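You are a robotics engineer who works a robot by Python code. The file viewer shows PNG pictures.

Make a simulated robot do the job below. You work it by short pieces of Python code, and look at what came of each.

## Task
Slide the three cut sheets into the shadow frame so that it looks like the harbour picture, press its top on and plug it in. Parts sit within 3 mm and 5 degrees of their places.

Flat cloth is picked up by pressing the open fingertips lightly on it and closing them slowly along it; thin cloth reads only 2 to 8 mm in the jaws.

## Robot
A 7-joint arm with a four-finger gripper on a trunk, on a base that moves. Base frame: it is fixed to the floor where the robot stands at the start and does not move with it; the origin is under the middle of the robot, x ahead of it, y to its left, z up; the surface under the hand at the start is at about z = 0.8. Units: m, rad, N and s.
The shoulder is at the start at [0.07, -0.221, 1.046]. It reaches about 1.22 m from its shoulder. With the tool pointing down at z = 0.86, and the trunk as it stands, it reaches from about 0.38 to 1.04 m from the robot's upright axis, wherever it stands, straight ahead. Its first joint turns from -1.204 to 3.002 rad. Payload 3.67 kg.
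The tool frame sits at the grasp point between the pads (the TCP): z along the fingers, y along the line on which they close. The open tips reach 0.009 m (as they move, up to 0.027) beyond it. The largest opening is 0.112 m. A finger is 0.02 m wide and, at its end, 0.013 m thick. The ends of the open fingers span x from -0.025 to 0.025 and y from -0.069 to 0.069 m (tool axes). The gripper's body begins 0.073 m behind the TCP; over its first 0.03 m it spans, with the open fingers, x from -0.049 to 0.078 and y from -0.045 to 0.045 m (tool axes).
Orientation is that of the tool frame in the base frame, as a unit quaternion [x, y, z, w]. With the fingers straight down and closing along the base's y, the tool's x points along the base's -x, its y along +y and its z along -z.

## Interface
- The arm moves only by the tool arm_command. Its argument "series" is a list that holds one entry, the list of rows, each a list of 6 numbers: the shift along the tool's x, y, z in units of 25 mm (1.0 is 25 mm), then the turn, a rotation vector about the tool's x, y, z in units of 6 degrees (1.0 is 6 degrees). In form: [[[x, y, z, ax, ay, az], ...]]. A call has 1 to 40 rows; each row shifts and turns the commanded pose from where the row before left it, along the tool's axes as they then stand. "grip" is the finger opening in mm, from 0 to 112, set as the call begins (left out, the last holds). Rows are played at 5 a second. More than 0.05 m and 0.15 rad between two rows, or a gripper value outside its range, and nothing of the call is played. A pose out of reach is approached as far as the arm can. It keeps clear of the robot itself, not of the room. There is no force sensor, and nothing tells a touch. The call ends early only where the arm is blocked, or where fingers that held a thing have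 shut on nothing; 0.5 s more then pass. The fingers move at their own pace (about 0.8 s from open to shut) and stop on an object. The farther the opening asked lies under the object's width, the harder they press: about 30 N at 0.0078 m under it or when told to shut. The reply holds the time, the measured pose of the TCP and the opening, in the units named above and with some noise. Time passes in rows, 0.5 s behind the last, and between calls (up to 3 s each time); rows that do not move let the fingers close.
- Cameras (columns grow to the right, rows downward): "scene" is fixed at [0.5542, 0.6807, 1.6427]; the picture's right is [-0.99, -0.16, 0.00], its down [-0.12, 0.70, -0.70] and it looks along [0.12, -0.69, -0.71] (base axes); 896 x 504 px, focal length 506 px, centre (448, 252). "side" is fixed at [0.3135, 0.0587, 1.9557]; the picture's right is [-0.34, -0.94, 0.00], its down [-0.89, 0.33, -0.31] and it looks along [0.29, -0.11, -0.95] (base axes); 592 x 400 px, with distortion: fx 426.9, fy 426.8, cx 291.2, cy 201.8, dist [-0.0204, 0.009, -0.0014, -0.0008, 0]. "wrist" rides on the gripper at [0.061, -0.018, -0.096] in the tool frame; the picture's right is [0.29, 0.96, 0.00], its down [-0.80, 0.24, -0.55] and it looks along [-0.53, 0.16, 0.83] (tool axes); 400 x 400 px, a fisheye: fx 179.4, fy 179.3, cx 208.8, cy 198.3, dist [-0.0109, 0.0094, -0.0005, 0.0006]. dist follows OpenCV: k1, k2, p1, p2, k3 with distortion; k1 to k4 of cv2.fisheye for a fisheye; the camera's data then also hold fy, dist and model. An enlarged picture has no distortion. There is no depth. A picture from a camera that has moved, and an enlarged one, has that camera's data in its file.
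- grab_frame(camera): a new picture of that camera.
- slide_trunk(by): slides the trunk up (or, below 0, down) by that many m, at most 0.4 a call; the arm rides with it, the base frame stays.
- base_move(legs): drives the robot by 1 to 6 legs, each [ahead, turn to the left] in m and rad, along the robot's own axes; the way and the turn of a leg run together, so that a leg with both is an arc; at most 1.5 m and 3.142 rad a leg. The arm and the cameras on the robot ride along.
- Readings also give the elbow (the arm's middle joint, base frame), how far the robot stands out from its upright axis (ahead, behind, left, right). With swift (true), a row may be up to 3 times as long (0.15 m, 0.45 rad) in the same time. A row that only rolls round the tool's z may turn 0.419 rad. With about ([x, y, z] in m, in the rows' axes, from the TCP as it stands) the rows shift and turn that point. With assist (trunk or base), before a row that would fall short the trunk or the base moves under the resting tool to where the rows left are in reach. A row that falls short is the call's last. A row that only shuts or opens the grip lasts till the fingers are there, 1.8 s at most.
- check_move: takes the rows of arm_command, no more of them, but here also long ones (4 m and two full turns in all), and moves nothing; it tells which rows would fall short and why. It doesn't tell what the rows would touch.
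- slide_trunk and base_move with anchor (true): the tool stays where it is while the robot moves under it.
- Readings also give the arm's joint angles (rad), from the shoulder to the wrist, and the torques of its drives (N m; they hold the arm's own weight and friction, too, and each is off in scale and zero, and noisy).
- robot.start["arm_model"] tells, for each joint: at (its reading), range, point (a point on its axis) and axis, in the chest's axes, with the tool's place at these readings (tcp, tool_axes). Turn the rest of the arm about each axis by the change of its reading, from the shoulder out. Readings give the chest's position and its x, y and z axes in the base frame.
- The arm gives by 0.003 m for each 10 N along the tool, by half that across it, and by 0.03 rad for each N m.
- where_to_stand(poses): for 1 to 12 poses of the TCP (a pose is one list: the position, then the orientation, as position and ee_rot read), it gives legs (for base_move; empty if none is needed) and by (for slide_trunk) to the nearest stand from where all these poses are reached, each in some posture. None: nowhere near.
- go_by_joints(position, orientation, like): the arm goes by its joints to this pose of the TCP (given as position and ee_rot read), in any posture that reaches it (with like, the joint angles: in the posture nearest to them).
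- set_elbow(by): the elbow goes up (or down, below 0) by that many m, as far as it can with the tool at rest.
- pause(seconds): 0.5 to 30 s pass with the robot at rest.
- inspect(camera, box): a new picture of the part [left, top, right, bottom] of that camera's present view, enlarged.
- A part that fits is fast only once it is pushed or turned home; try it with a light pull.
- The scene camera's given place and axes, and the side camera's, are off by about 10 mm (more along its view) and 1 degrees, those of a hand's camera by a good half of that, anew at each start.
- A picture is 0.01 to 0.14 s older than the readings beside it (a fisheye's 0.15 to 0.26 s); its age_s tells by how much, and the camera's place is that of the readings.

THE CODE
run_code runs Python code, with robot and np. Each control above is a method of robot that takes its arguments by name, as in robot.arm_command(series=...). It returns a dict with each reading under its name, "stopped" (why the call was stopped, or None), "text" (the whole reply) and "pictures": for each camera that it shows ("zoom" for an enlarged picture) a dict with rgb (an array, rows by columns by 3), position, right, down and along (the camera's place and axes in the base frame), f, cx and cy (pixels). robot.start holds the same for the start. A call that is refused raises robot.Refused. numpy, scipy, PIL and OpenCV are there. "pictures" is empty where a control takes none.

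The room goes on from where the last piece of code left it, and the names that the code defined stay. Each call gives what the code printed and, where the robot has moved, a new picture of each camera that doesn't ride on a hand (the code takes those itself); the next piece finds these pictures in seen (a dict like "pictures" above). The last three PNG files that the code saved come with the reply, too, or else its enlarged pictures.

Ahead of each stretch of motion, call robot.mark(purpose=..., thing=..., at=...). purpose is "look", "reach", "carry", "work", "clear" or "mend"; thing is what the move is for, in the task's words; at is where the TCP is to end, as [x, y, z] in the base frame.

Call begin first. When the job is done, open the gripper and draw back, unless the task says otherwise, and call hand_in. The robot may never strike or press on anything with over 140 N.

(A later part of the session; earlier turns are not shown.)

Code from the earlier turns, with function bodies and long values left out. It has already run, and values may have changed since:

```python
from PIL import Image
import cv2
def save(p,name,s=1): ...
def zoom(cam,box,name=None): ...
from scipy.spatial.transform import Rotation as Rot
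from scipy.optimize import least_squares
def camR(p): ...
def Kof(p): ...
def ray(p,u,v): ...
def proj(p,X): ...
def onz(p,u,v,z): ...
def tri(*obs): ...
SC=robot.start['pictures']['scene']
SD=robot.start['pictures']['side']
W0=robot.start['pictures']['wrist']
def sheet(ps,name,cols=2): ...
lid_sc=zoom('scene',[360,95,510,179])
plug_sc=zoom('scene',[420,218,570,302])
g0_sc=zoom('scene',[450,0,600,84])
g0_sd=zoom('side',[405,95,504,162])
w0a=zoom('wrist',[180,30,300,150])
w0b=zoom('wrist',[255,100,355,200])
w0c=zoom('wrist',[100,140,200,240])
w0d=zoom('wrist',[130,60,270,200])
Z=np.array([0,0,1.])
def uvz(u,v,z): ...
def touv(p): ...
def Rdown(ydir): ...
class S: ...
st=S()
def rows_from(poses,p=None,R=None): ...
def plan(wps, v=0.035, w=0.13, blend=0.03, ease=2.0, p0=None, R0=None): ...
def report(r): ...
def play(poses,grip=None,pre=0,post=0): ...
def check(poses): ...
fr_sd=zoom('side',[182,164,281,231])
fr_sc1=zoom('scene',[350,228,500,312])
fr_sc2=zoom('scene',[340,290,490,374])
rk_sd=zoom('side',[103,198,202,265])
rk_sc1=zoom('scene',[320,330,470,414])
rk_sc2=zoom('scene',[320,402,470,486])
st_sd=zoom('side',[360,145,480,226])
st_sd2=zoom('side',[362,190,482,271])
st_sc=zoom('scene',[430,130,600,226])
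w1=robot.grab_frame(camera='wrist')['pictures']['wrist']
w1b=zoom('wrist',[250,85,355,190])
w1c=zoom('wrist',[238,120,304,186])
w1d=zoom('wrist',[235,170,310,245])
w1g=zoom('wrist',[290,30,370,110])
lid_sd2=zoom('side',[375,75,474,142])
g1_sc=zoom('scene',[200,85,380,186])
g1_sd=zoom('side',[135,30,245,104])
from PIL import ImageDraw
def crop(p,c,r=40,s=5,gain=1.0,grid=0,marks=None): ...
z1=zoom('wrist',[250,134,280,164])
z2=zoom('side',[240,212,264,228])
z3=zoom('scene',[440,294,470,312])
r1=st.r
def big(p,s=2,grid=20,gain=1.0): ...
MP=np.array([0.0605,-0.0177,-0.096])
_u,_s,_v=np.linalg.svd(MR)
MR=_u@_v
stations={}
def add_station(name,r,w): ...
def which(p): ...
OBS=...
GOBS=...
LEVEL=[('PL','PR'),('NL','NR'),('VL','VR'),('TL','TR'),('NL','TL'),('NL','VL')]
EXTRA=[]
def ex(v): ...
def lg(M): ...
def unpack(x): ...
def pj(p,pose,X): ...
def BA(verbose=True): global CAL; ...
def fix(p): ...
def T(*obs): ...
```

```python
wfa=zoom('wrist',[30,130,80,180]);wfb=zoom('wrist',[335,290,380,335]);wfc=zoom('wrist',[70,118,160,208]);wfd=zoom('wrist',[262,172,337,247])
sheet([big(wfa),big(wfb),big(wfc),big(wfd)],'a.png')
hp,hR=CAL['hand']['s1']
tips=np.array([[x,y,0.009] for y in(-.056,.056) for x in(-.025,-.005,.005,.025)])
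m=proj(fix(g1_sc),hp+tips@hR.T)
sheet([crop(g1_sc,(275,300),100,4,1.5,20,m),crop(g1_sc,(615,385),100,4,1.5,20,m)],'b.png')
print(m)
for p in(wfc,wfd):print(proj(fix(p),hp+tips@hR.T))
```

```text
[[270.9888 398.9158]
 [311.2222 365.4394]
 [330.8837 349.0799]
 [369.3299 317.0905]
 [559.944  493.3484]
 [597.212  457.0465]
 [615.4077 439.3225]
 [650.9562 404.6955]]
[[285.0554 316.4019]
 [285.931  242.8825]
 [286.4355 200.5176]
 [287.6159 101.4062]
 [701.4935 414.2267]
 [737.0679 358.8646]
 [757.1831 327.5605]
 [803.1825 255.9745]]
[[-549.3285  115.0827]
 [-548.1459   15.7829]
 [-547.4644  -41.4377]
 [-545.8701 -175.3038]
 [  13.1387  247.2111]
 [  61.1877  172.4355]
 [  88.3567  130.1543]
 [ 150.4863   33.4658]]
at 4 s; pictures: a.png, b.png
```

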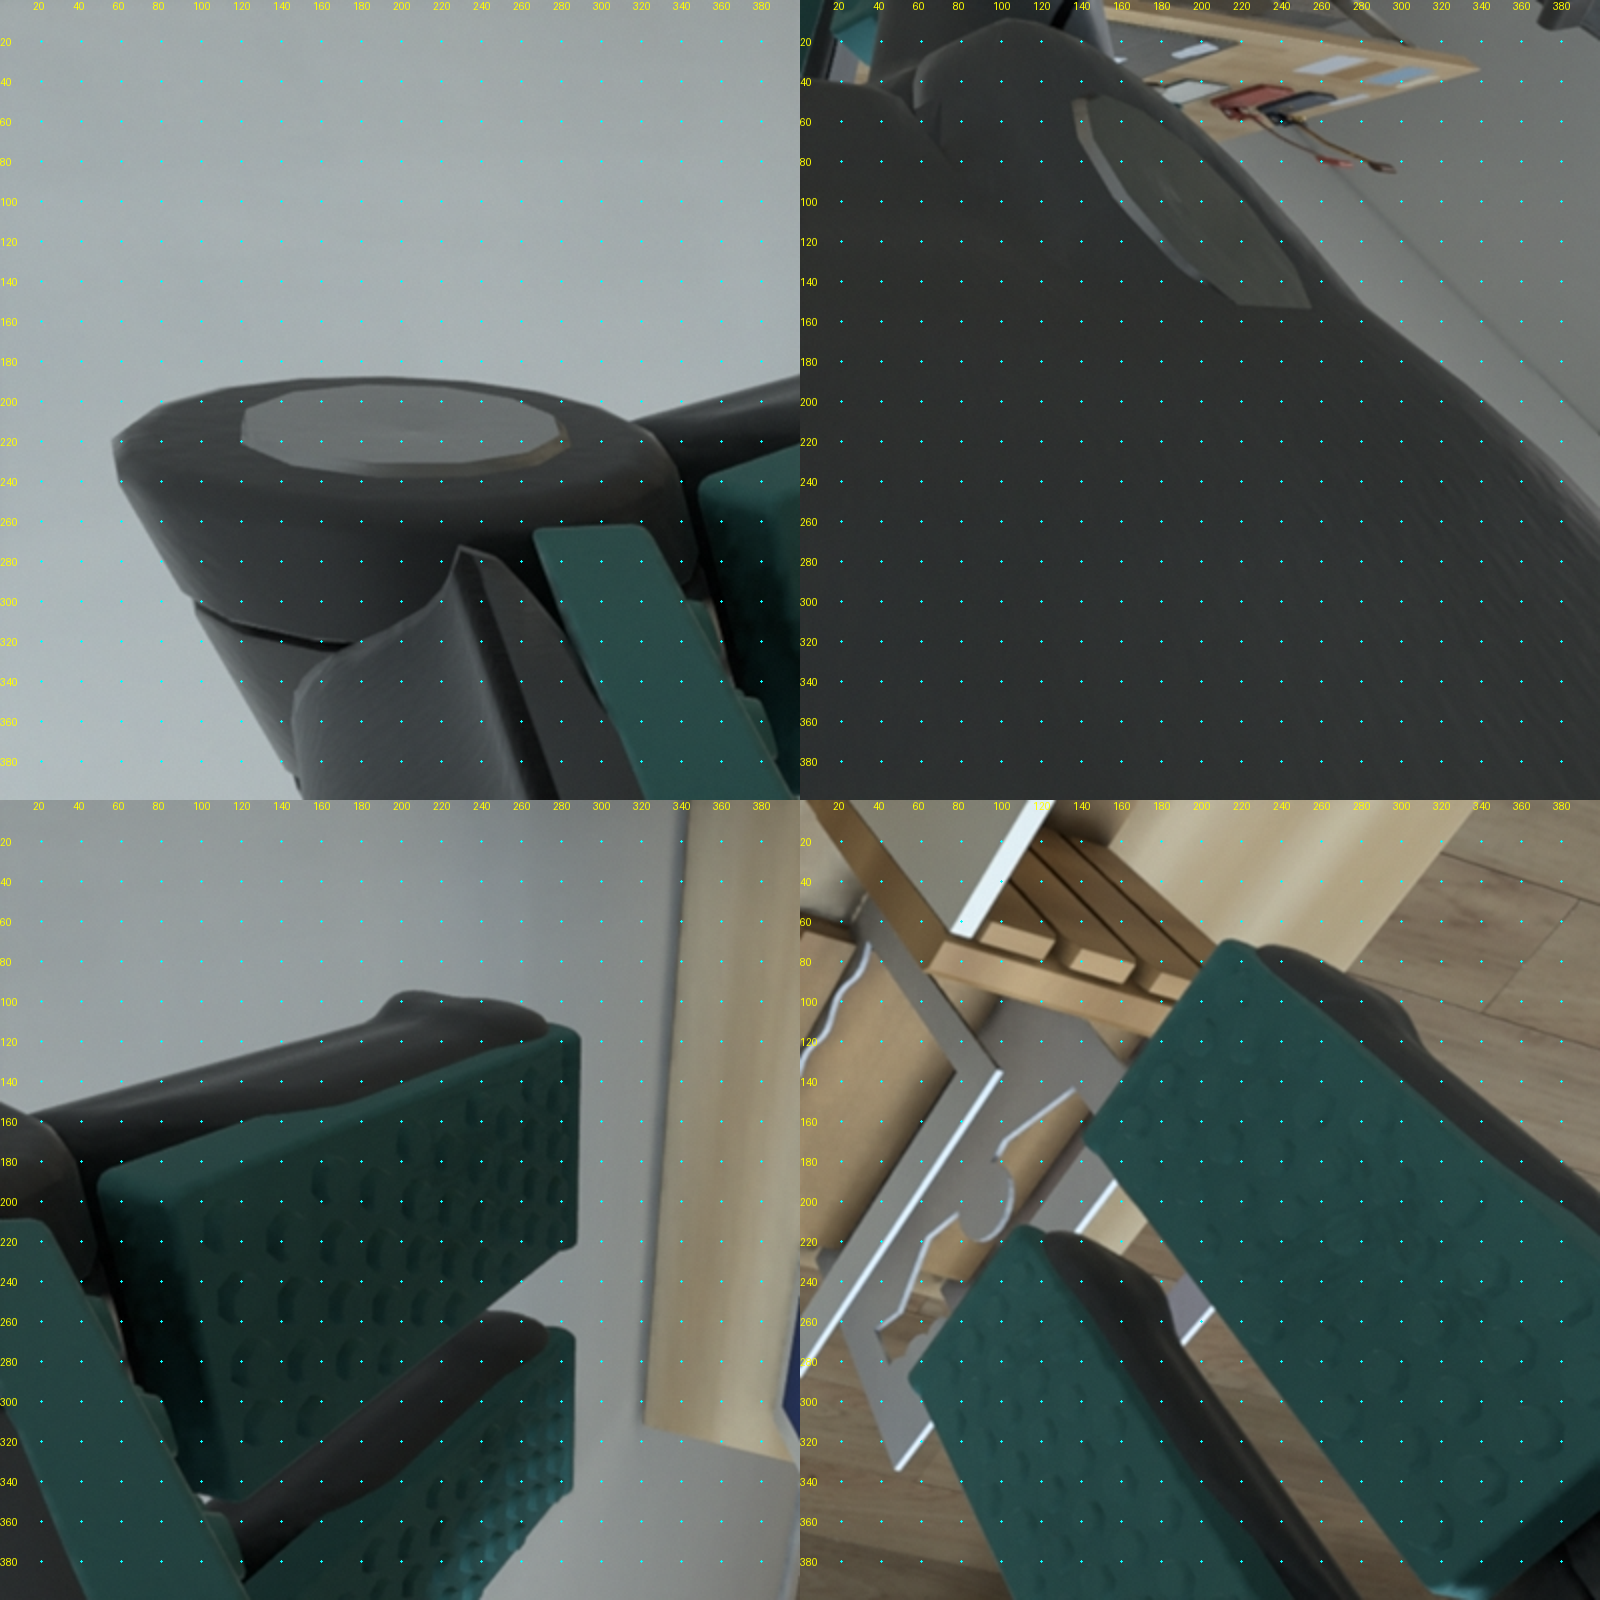

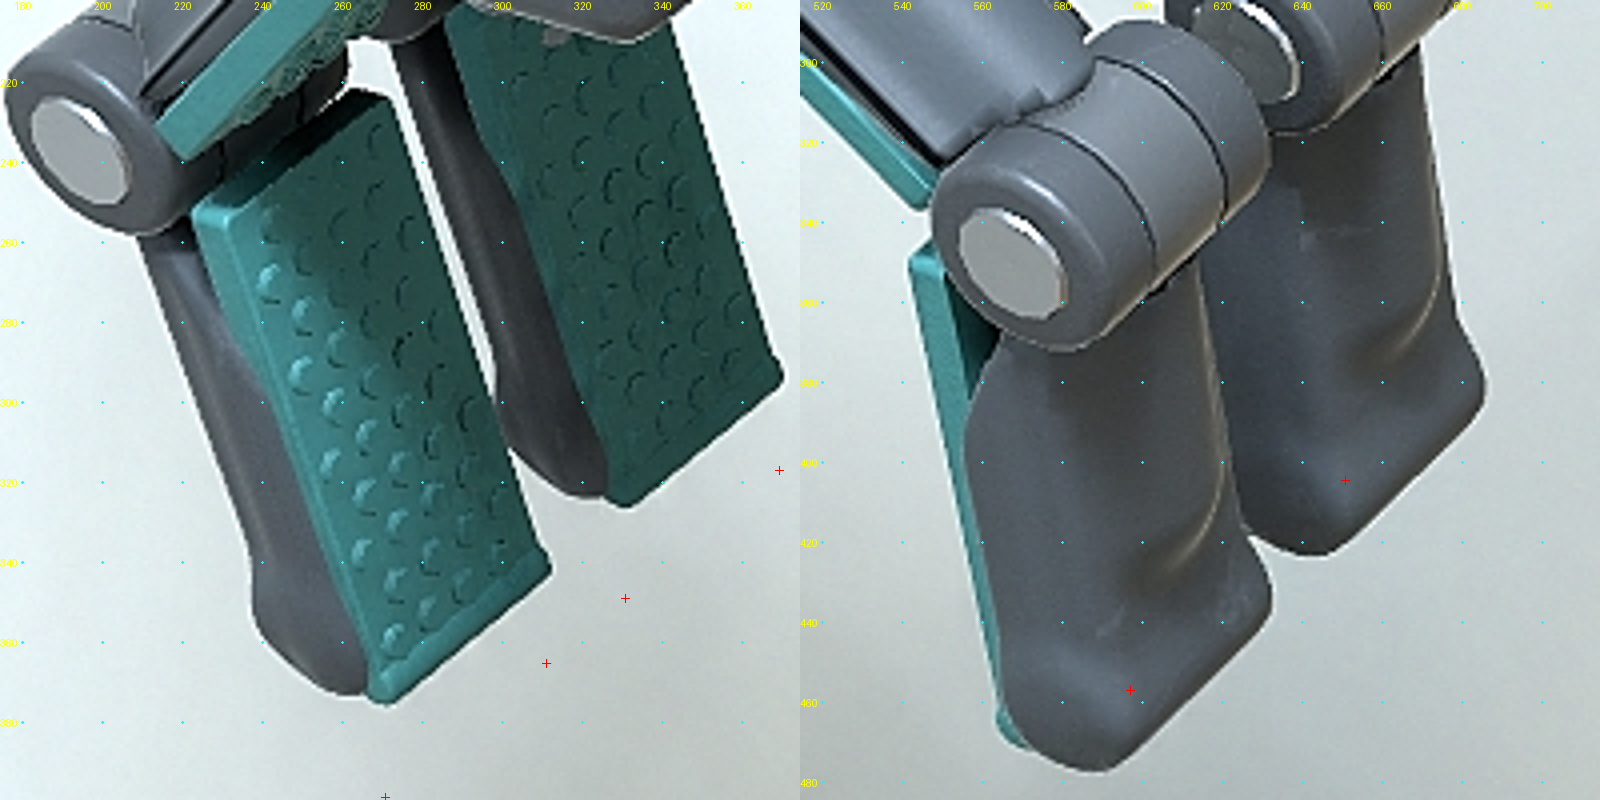

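```python
EX0=np.array([0.056,0.025,0.005,0.026,0.065,-0.04])
def unpack(x):
    c={};c['scene']=(SC['position']+x[0:3],ex(x[3:6])@RSC);c['side']=(SD['position']+x[6:9],ex(x[9:12])@RSD)
    c['mount']=(MP+x[12:15],ex(x[15:18])@MR);c['scr']=x[18:22];i=22;c['hand']={}
    for n,s in stations.items():
        p=s['pc']+x[i:i+3];R=ex(x[i+3:i+6])@s['Rc'];c['hand'][n]=(p,R);c[n]=(p+R@c['mount'][0],R@c['mount'][1]);i+=6
    c['pts']={n:x[i+3*k:i+3*k+3] for k,n in enumerate(OBS)};c['ex']=x[i+3*len(OBS):];return c
RSC,RSD=camR(SC),camR(SD)
def BA(verbose=True):
    global CAL
    wh={id(o[0]):which(o[0]) for l in OBS.values() for o in l};wh.update({id(o[0]):which(o[0]) for o in GOBS})
    def res(x,v=False):
        c=unpack(x);r=[x[0:3]/.01,x[3:6]/.015,x[6:9]/.01,x[9:12]/.015,x[12:15]/.005,x[15:18]/.009];i=22
        for n,s in stations.items():
            p,R=c['hand'][n];r+=[x[i:i+3]/.0005,x[i+3:i+6]/.002,(p-s['pr'])/.0008,lg(R@s['Rr'].T)/.003];i+=6
        for n,l in OBS.items():
            e=[pj(p,c[wh[id(p)]],c['pts'][n])-[a,b] for p,a,b in l];r+=e
            if v: print(n,touv(c['pts'][n]),np.round(np.concatenate(e),1))
        for p,s,sx,sy,lv,a,b in GOBS:
            hp,hR=c['hand'][s];k=c['scr'];e=pj(p,c[wh[id(p)]],hp+hR@[sx*k[0],sy*k[1],k[2+lv]])-[a,b];r.append(e)
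            if v: print(np.round(e,1),end='')
        r.append([(c['pts'][a][2]-c['pts'][b][2])/.0003 for a,b in LEVEL])
        for f in EXTRA:
            r.append(f(c))
            if v: print('\n',np.round(r[-1],1))
        return np.concatenate(r)
    x0=np.r_[np.zeros(18),0.019,0.044,-0.09,-0.13,np.zeros(6*len(stations)),np.concatenate([tri(*l)[0] for l in OBS.values()]),EX0]
    s=least_squares(res,x0,x_scale=0.01);s=least_squares(res,s.x,loss='soft_l1',f_scale=1.5,x_scale=0.01);CAL=unpack(s.x);res(s.x,verbose)
    sd=np.sqrt(np.diag(np.linalg.inv(s.jac.T@s.jac)))
    print('\ncost',s.cost,'\ncams',s.x[:18].reshape(3,6),'\nsd',sd[:18].reshape(3,6),'\nscr',s.x[18:22],CAL['ex'],'\nst',s.x[22:22+6*len(stations)].reshape(-1,6),'\nsd PL',sd[22+6*len(stations):][:3])
def fingers(c):
    g,xo,xi,xk,yk,zk=c['ex'];hp,hR=c['hand']['s1'];r=[];xs=[xo,xi,-xi,-xo]
    for x,m in zip(xs,[(290,116),(288,222),(287,266),(286,345)]): r.append((pj(wfc,c['mount'],[x,-g,.009])-m)/2.5)
    for x,m in zip(xs,[(210,67),(140,168),(109,211),(53,289)]): r.append((pj(wfd,c['mount'],[x,g,.009])-m)/2.5)
    for x,m in zip(xs[::-1],[(272,376),(313,342),(332,327),(371,294)]): r.append((pj(g1_sc,c['scene'],hp+hR@[x,-g,.009])-m)/1.5)
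    r.append(pj(g1_sc,c['scene'],hp+hR@[-xk,-yk,zk])-[194,237.5]);r.append(pj(g1_sc,c['scene'],hp+hR@[-xk,yk,zk])-[567,350.5])
    r.append((pj(wfa,c['mount'],[xk,-yk,zk])-[204,214])/4)
    return np.concatenate(r)
EXTRA=[fingers];BA()
```

```text
PL [0.7012 0.3528 0.9483] [-0.5  0.1 -0.   0.3 -0.3  0.4 -0.6  0.2  0.3 -0.8  0.4 -0.7]
PR [0.6998 0.192  0.948 ] [-0.5 -0.5  0.2 -0.6  0.6  0.6]
NL [0.6537 0.5583 0.9211] [-0.5  0.3  0.2 -0.4 -0.6  0.2]
NR [0.6522 0.3984 0.9211] [-0.2 -0.6  0.2  0.2  0.3 -0.1]
VL [0.5988 0.5585 0.9212] [ 0.3  0.   0.   0.1 -0.2  0.2]
VR [0.5973 0.3989 0.9212] [-0.1 -0.4  0.2  0.1]
TL [0.5386 0.5591 0.9212] [ 0.4  0.4 -0.3  0.1]
TR [0.5371 0.3994 0.9212] [ 0.  -0.1  0.1  0. ]
scrL [ 0.5496 -0.1097  0.8041] [-0.  -0.3 -0.4 -0.7  0.5  0.5 -0.3 -0.1 -0.4 -0.   0.4  0.8]
scrR [ 0.547  -0.324   0.8046] [-0.2 -0.1  0.3  0.  -0.4 -0.3]
O [ 0.7295 -0.3693  0.8291] [-0.2 -0.5  0.3  0.2 -0.  -0.3]
knob [ 0.9235 -0.3196  0.8423] [-0.5 -0.2  0.2  0.9 -0.1  0.3]
lidNL [ 0.871  -0.2235  0.8207] [-0.   0.5  1.  -0.1  0.7  0.9]
red [ 0.5569 -0.3924  0.8173] [ 0.3 -0.6  0.5  0.3  0.4  0.3]
FRb [0.6079 0.1809 0.7996] [-0.3  1.2 -0.8 -0.6 -0.2 -1. ]
[0.  0.1][-0.2 -0.2][-0.8  0.1][0.6 0.3][-0.1  0.1][ 0.1 -0.2][0.4 0.3][-0.3 -0.3][-0.3 -0.2][0.5 0.1][ 0.  -0.8][-0.   0.6]
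 [-0.7  0.2 -0.4  0.5 -0.1  0.3 -0.1 -0.3  0.6 -0.  -0.5  0.2 -0.2 -0.   0.1 -0.4  0.2  0.3  0.1  0.4  0.4 -0.3  0.4  0.1 -0.2 -0.4 -0.1  0.2  0.3 -0. ]

cost 19.80366423574998 
cams [[ 0.0106 -0.0011 -0.0026  0.0136  0.0148 -0.0046]
 [-0.004   0.0047 -0.0018 -0.0043 -0.0013 -0.004 ]
 [-0.0069 -0.0013  0.0107  0.0021 -0.0049  0.0073]] 
sd [[0.0018 0.0014 0.0018 0.0014 0.0017 0.0015]
 [0.0016 0.0018 0.0018 0.0017 0.0018 0.0017]
 [0.0004 0.0004 0.0006 0.0025 0.0018 0.002 ]] 
scr [ 0.019   0.0397 -0.0871 -0.1293] [ 0.057   0.0253  0.0049  0.0272  0.069  -0.0409] 
st [[ 0.     -0.0004  0.     -0.0004 -0.0015  0.0009]
 [-0.0005 -0.0001  0.     -0.001   0.0008 -0.0021]] 
sd PL [0.0007 0.0006 0.0007]
at 4 s; pictures: none, as the robot has not moved
```

```python
TH=np.radians(-16.03);U=np.array([np.cos(TH),np.sin(TH),0]);V=np.array([-np.sin(TH),np.cos(TH),0]);RA=Rdown(-U);RB=Rdown(U)
for n in('PL','PR','NL','NR','VL','VR','TL','TR','FRb','knob'):print(n,touv(CAL['pts'][n]))
print('floor back right',T((fr_sc1,415,291),(fr_sd,436,134)))
print('floor front right',T((fr_sc1,646,375),(fr_sd,461,315)))
print('FL bottom',T((fr_sc2,480,464),(fr_sd,112,367)))
print('teal bottom left',T((rk_sc2,523,468),(rk_sd,159,353)))
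print('purple bottom left',T((rk_sc2,329,373),(rk_sd,165,228)))
print('rib3 R top c',T((fr_sc1,571,132),(fr_sd,448,178),(w1b,263,183)))
print('rib2 R top c',T((fr_sc1,505,109),(fr_sd,445,128),(w1b,237,172)))
print('rib1 L top c',T((fr_sc1,195,426),(fr_sd,75,99),(w1d,253,63)))
print('rib2 L top c',T((fr_sc1,270,456),(fr_sd,75,153),(w1d,303,78)))
def ortho(p,o,a,b,ra,rb,res=0.0002,gain=1.3,tick=0.01):
    # plane through o(uvz; the a,b components are ignored); axes a (right), b (up) are indices into uvz
    A=np.arange(ra[0],ra[1],res*np.sign(ra[1]-ra[0]));B=np.arange(rb[1],rb[0],-res*np.sign(rb[1]-rb[0]));G=np.zeros((len(B),len(A),3))+o;G[...,a]=A[None];G[...,b]=B[:,None]
    X=G.reshape(-1,3)@np.array([U,V,Z]);m=proj(fix(p),X).reshape(len(B),len(A),2).astype(np.float32)
    im=cv2.remap(np.asarray(p['rgb']).astype(np.uint8),m[...,0],m[...,1],cv2.INTER_CUBIC);im=Image.fromarray(np.clip(im*gain,0,255).astype(np.uint8));d=ImageDraw.Draw(im)
    ta=np.arange(np.ceil(min(ra)/tick),max(ra)/tick)*tick;tb=np.arange(np.ceil(min(rb)/tick),max(rb)/tick)*tick
    for x in ta:
        X=abs(x-ra[0])/res;d.text((X-9,0),'%d'%round(x*1000),fill=(255,255,0))
        for y in tb: Y=abs(rb[1]-y)/res;d.ellipse([X-1,Y-1,X+1,Y+1],fill=(0,255,255))
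    for y in tb: d.text((0,abs(rb[1]-y)/res-5),'%d'%round(y*1000),fill=(255,255,0))
    return np.array(im)
```

```text
PL [0.6979 0.3592 0.9483]
PR [0.6979 0.1984 0.948 ]
NL [0.6485 0.5643 0.9211]
NR [0.6485 0.4044 0.9211]
VL [0.5936 0.564  0.9212]
VR [0.5936 0.4044 0.9212]
TL [0.5334 0.5641 0.9212]
TR [0.5334 0.4044 0.9212]
FRb [0.6062 0.1865 0.7996]
knob [ 0.9264 -0.311   0.8423]
floor back right (array([0.6914, 0.2105, 0.8534]), [0.0005, 0.0005])
floor front right (array([0.6064, 0.204 , 0.8456]), [0.0001, 0.0001])
FL bottom (array([0.6072, 0.371 , 0.8001]), [0.0003, 0.0003])
teal bottom left (array([0.5304, 0.564 , 0.8054]), [0.0, 0.0])
purple bottom left (array([0.59  , 0.5642, 0.804 ]), [0.0003, 0.0003])
rib3 R top c (array([0.6368, 0.2009, 0.9474]), [0.0001, 0.0002, 0.0001])
rib2 R top c (array([0.6597, 0.2011, 0.9477]), [0.0006, 0.0006, 0.0002])
rib1 L top c (array([0.6838, 0.3568, 0.9483]), [0.0001, 0.0003, 0.0002])
rib2 L top c (array([0.6593, 0.3569, 0.9481]), [0.0003, 0.0001, 0.0003])
at 4 s; pictures: none, as the robot has not moved
```

```python
a=ortho(fr_sc1,[0,0.204,0],0,2,(0.71,0.59),(0.80,0.96))
b=ortho(fr_sc2,[0,0.371,0],0,2,(0.71,0.59),(0.80,0.96))
sheet([a,b],'a.png')
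a=ortho(fr_sd,[0,0,0.948],1,0,(0.385,0.175),(0.595,0.71));b=ortho(w1b,[0,0,0.948],1,0,(0.385,0.175),(0.595,0.71))
sheet([a,b],'b.png',1)
rk_all=zoom('scene',[310,320,480,490])
sheet([ortho(rk_all,[u-.0015,0,0],1,2,(0.575,0.395),(0.795,0.93),res=.0003) for u in(0.6485,0.5936,0.5334)],'c.png',2)
```

```text
at 4 s; pictures: a.png, b.png, c.png
```

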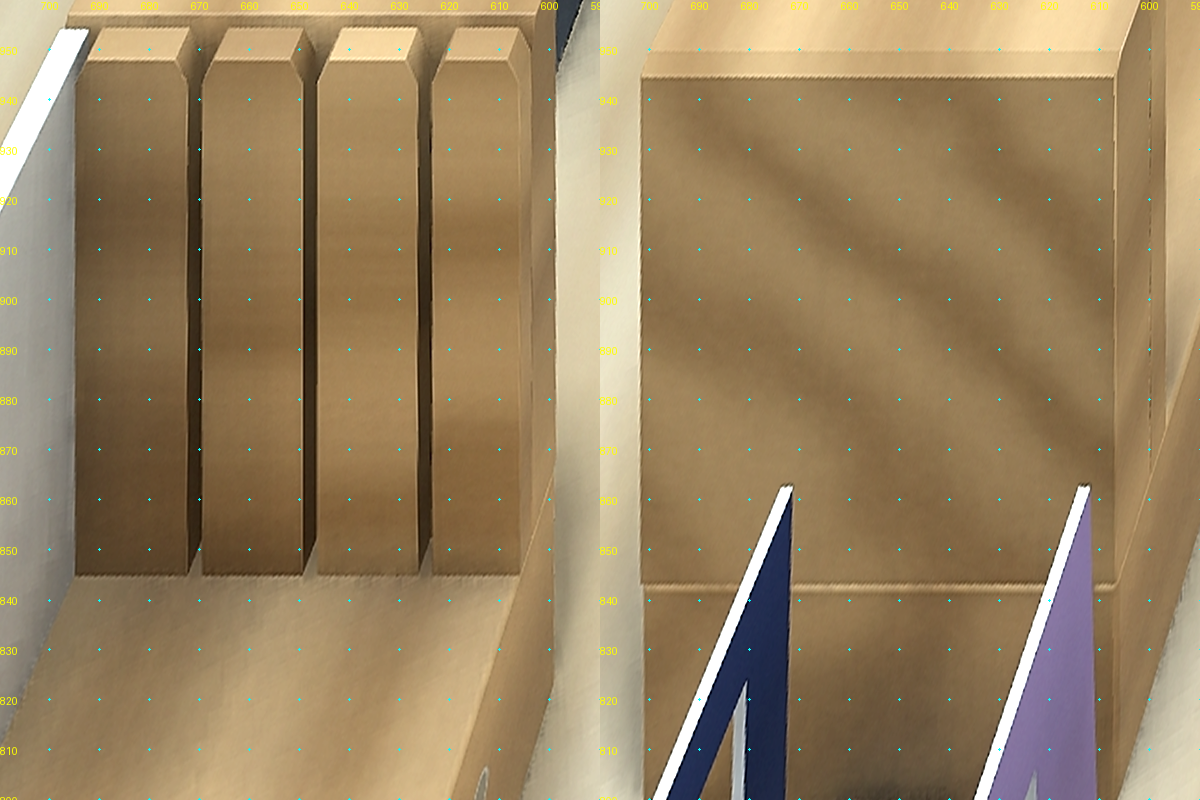

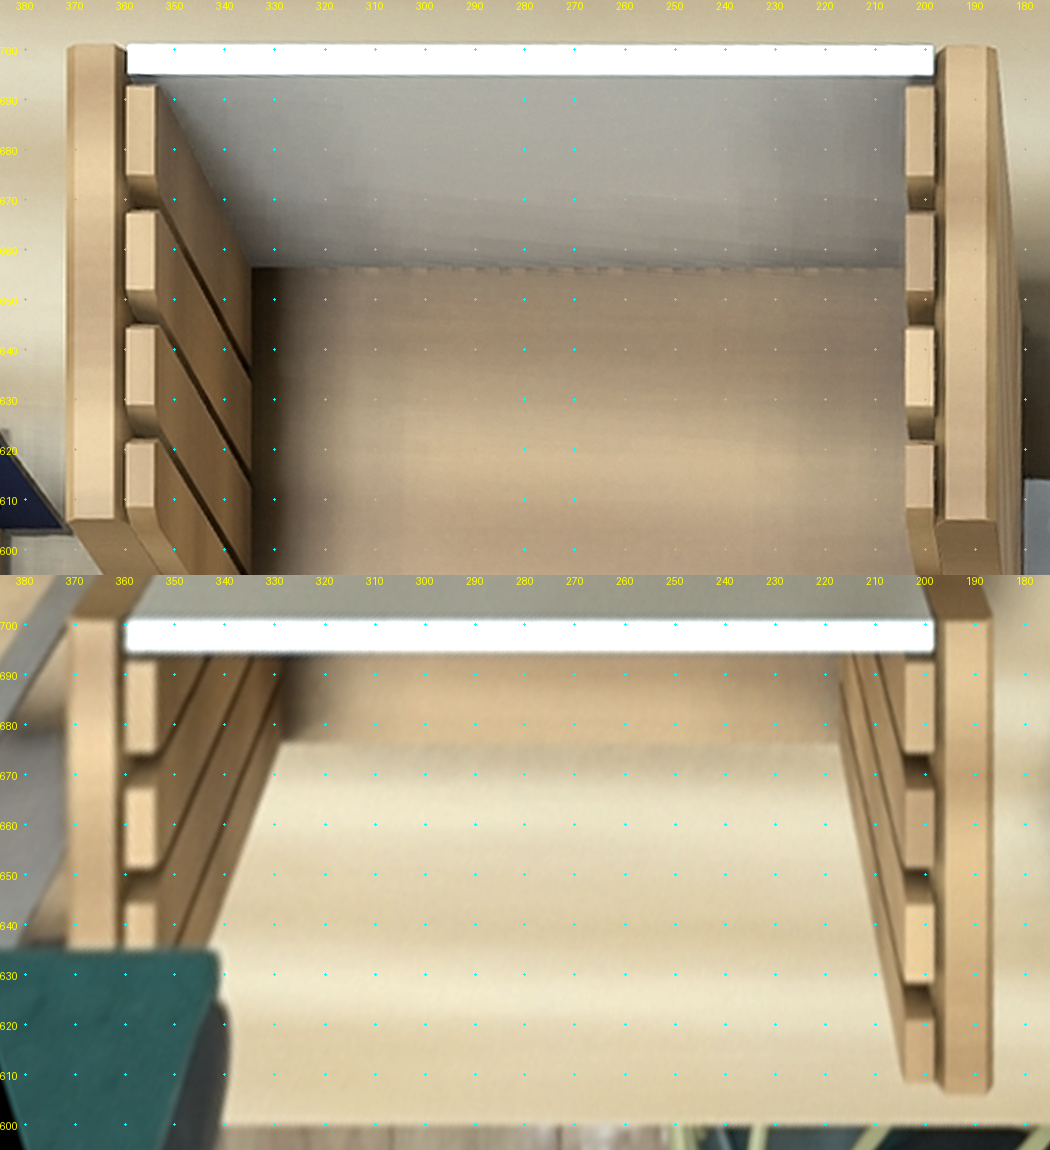

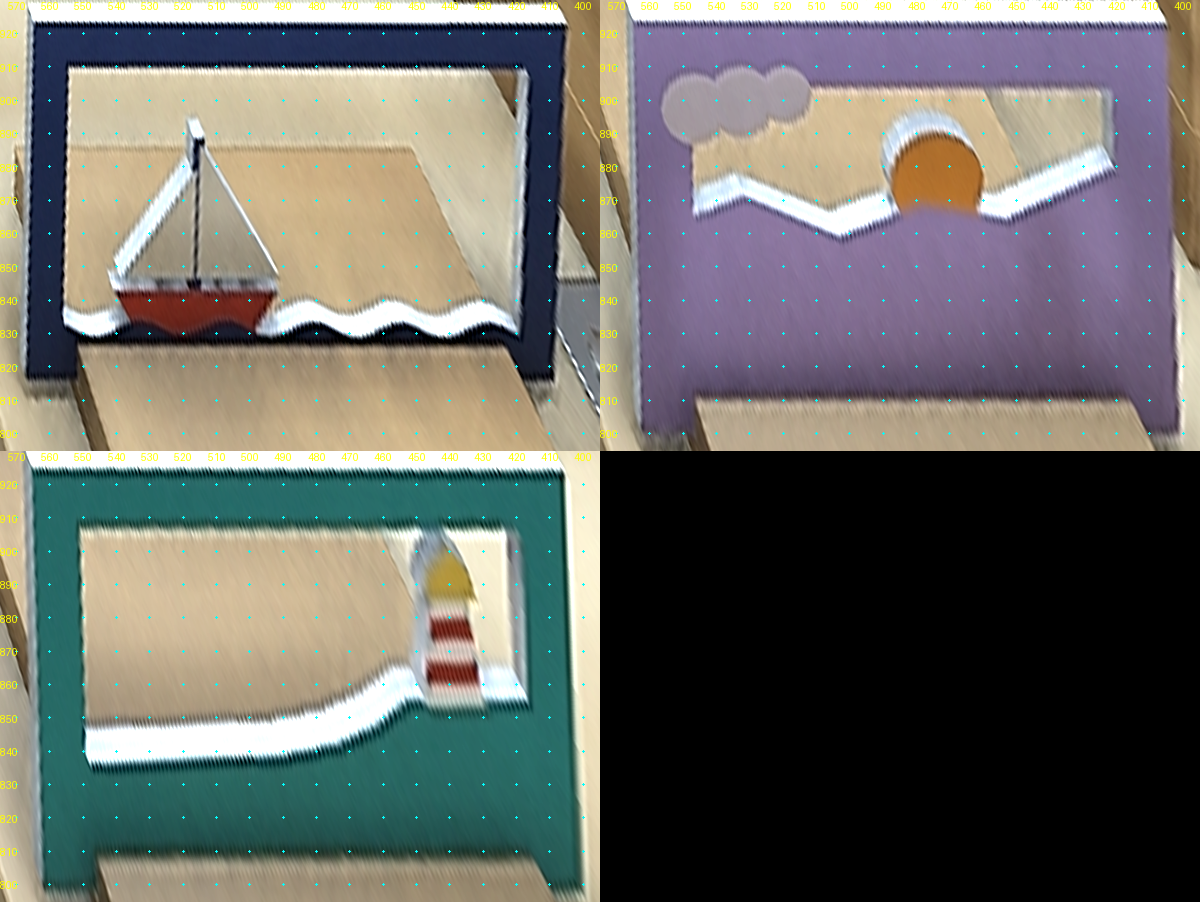

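```python
def wrist(name=None):
    w=robot.grab_frame(camera='wrist')['pictures']['wrist']
    Rc=camR(w)@MR.T;pc=np.array(w['position'])-Rc@MP;st.cp,st.cR=pc,Rc
    print('  cam-derived err mm',touv(pc-st.p)*1000,'rot',np.degrees(touv(lg(Rc@st.R.T))))
    if name: add_station(name,st.r,w)
    return w
tgt=uvz(0.592,0.4842,0.965)
robot.mark(purpose='reach',thing='purple cut sheet',at=tgt.tolist())
play(plan([(uvz(0.60,0.48,1.02),RA),(tgt,RA,0.025)],blend=0.05),grip=28)
w2=wrist('s2');save(w2,'a.png',2)
print(proj(fix(SC),st.p),proj(fix(SD),st.p))
```

```text
t 7.5 stop None uvz [0.5922 0.4853 0.9645] err mm [ 0.2146  1.1045 -0.5   ] rot err deg(uvz) [-0.0226  0.1604  0.1822] gap 0.028
  q [2.36, -0.288, 0.782, 1.326, -0.408, -1.096, -0.342] tau [43.4, 21.55, 6.11, -17.84, -0.16, 0.08, -0.06]
  cam-derived err mm [ 1.6758  2.1136 -0.0092] rot [-0.1245  0.0706  0.1278]
[[391.8247 373.2349]] [[140.0993 217.2639]]
at 8 s; pictures: scene, side, a.png
```

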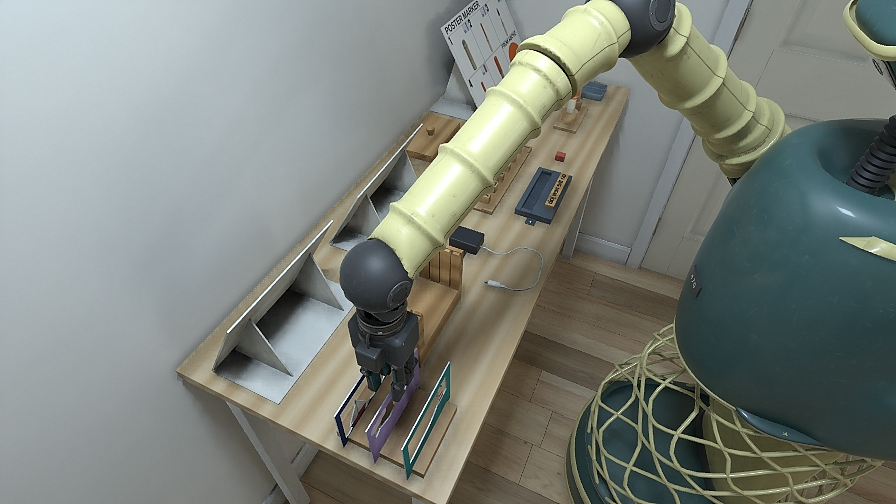

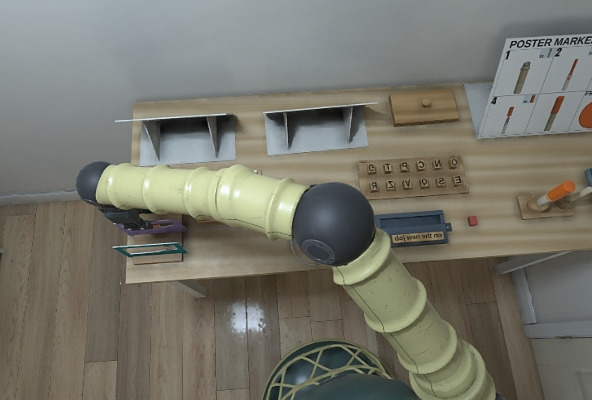

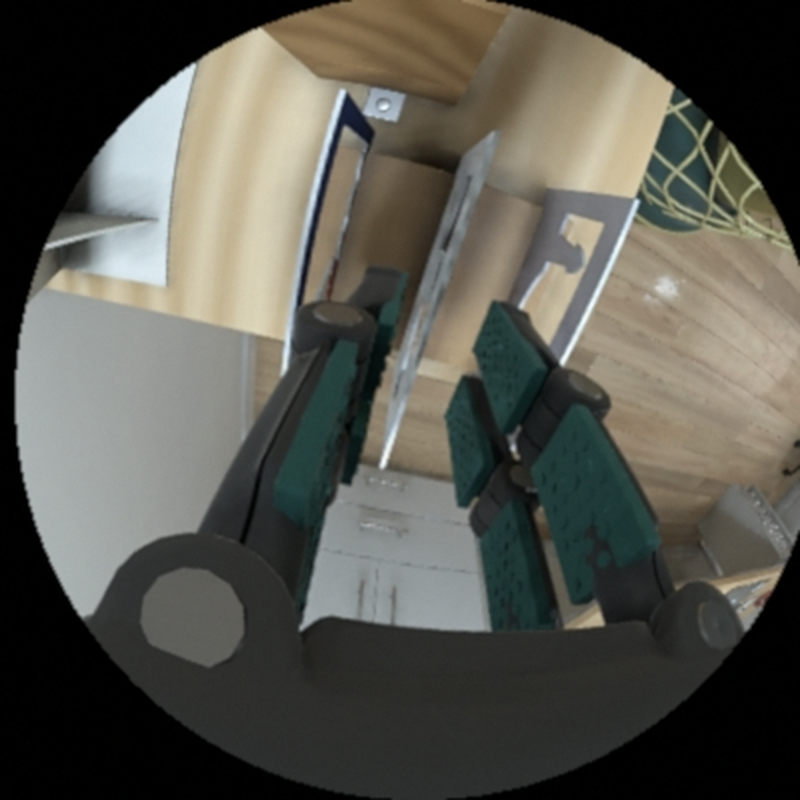

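```python
g2_sc=zoom('scene',[315,325,465,409]);g2_sd=zoom('side',[90,185,189,252])
w2a=zoom('wrist',[155,25,265,135]);w2b=zoom('wrist',[240,75,340,175]);w2c=zoom('wrist',[160,125,280,245])
sheet([big(w2a),big(w2b),big(w2c)],'a.png')
k=CAL['scr'];scr=np.array([[sx*k[0],k[1],k[2+l]] for sx in(-1,1) for l in(0,1)])
m=proj(fix(g2_sc),st.p+scr@st.R.T);print(m)
sheet([crop(g2_sc,(450,250),250,3,1.6,20,m)],'b.png',1)
save(g2_sd,'c.png',2)
for p,ns in((w2a,['NR','VR']),(w2b,['TR']),(w2c,['VL'])):
    for n in ns:print(n,proj(fix(p),CAL['pts'][n]))
```

```text
[[545.9141 222.679 ]
 [536.6175 116.4558]
 [624.5734  93.1925]
 [619.1987 -15.1251]]
NR [[ 93.7754 118.3847]]
VR [[292.2957 201.9545]]
TR [[260.5504 150.2306]]
VL [[104.2554 357.9593]]
at 8 s; pictures: a.png, b.png, c.png
```

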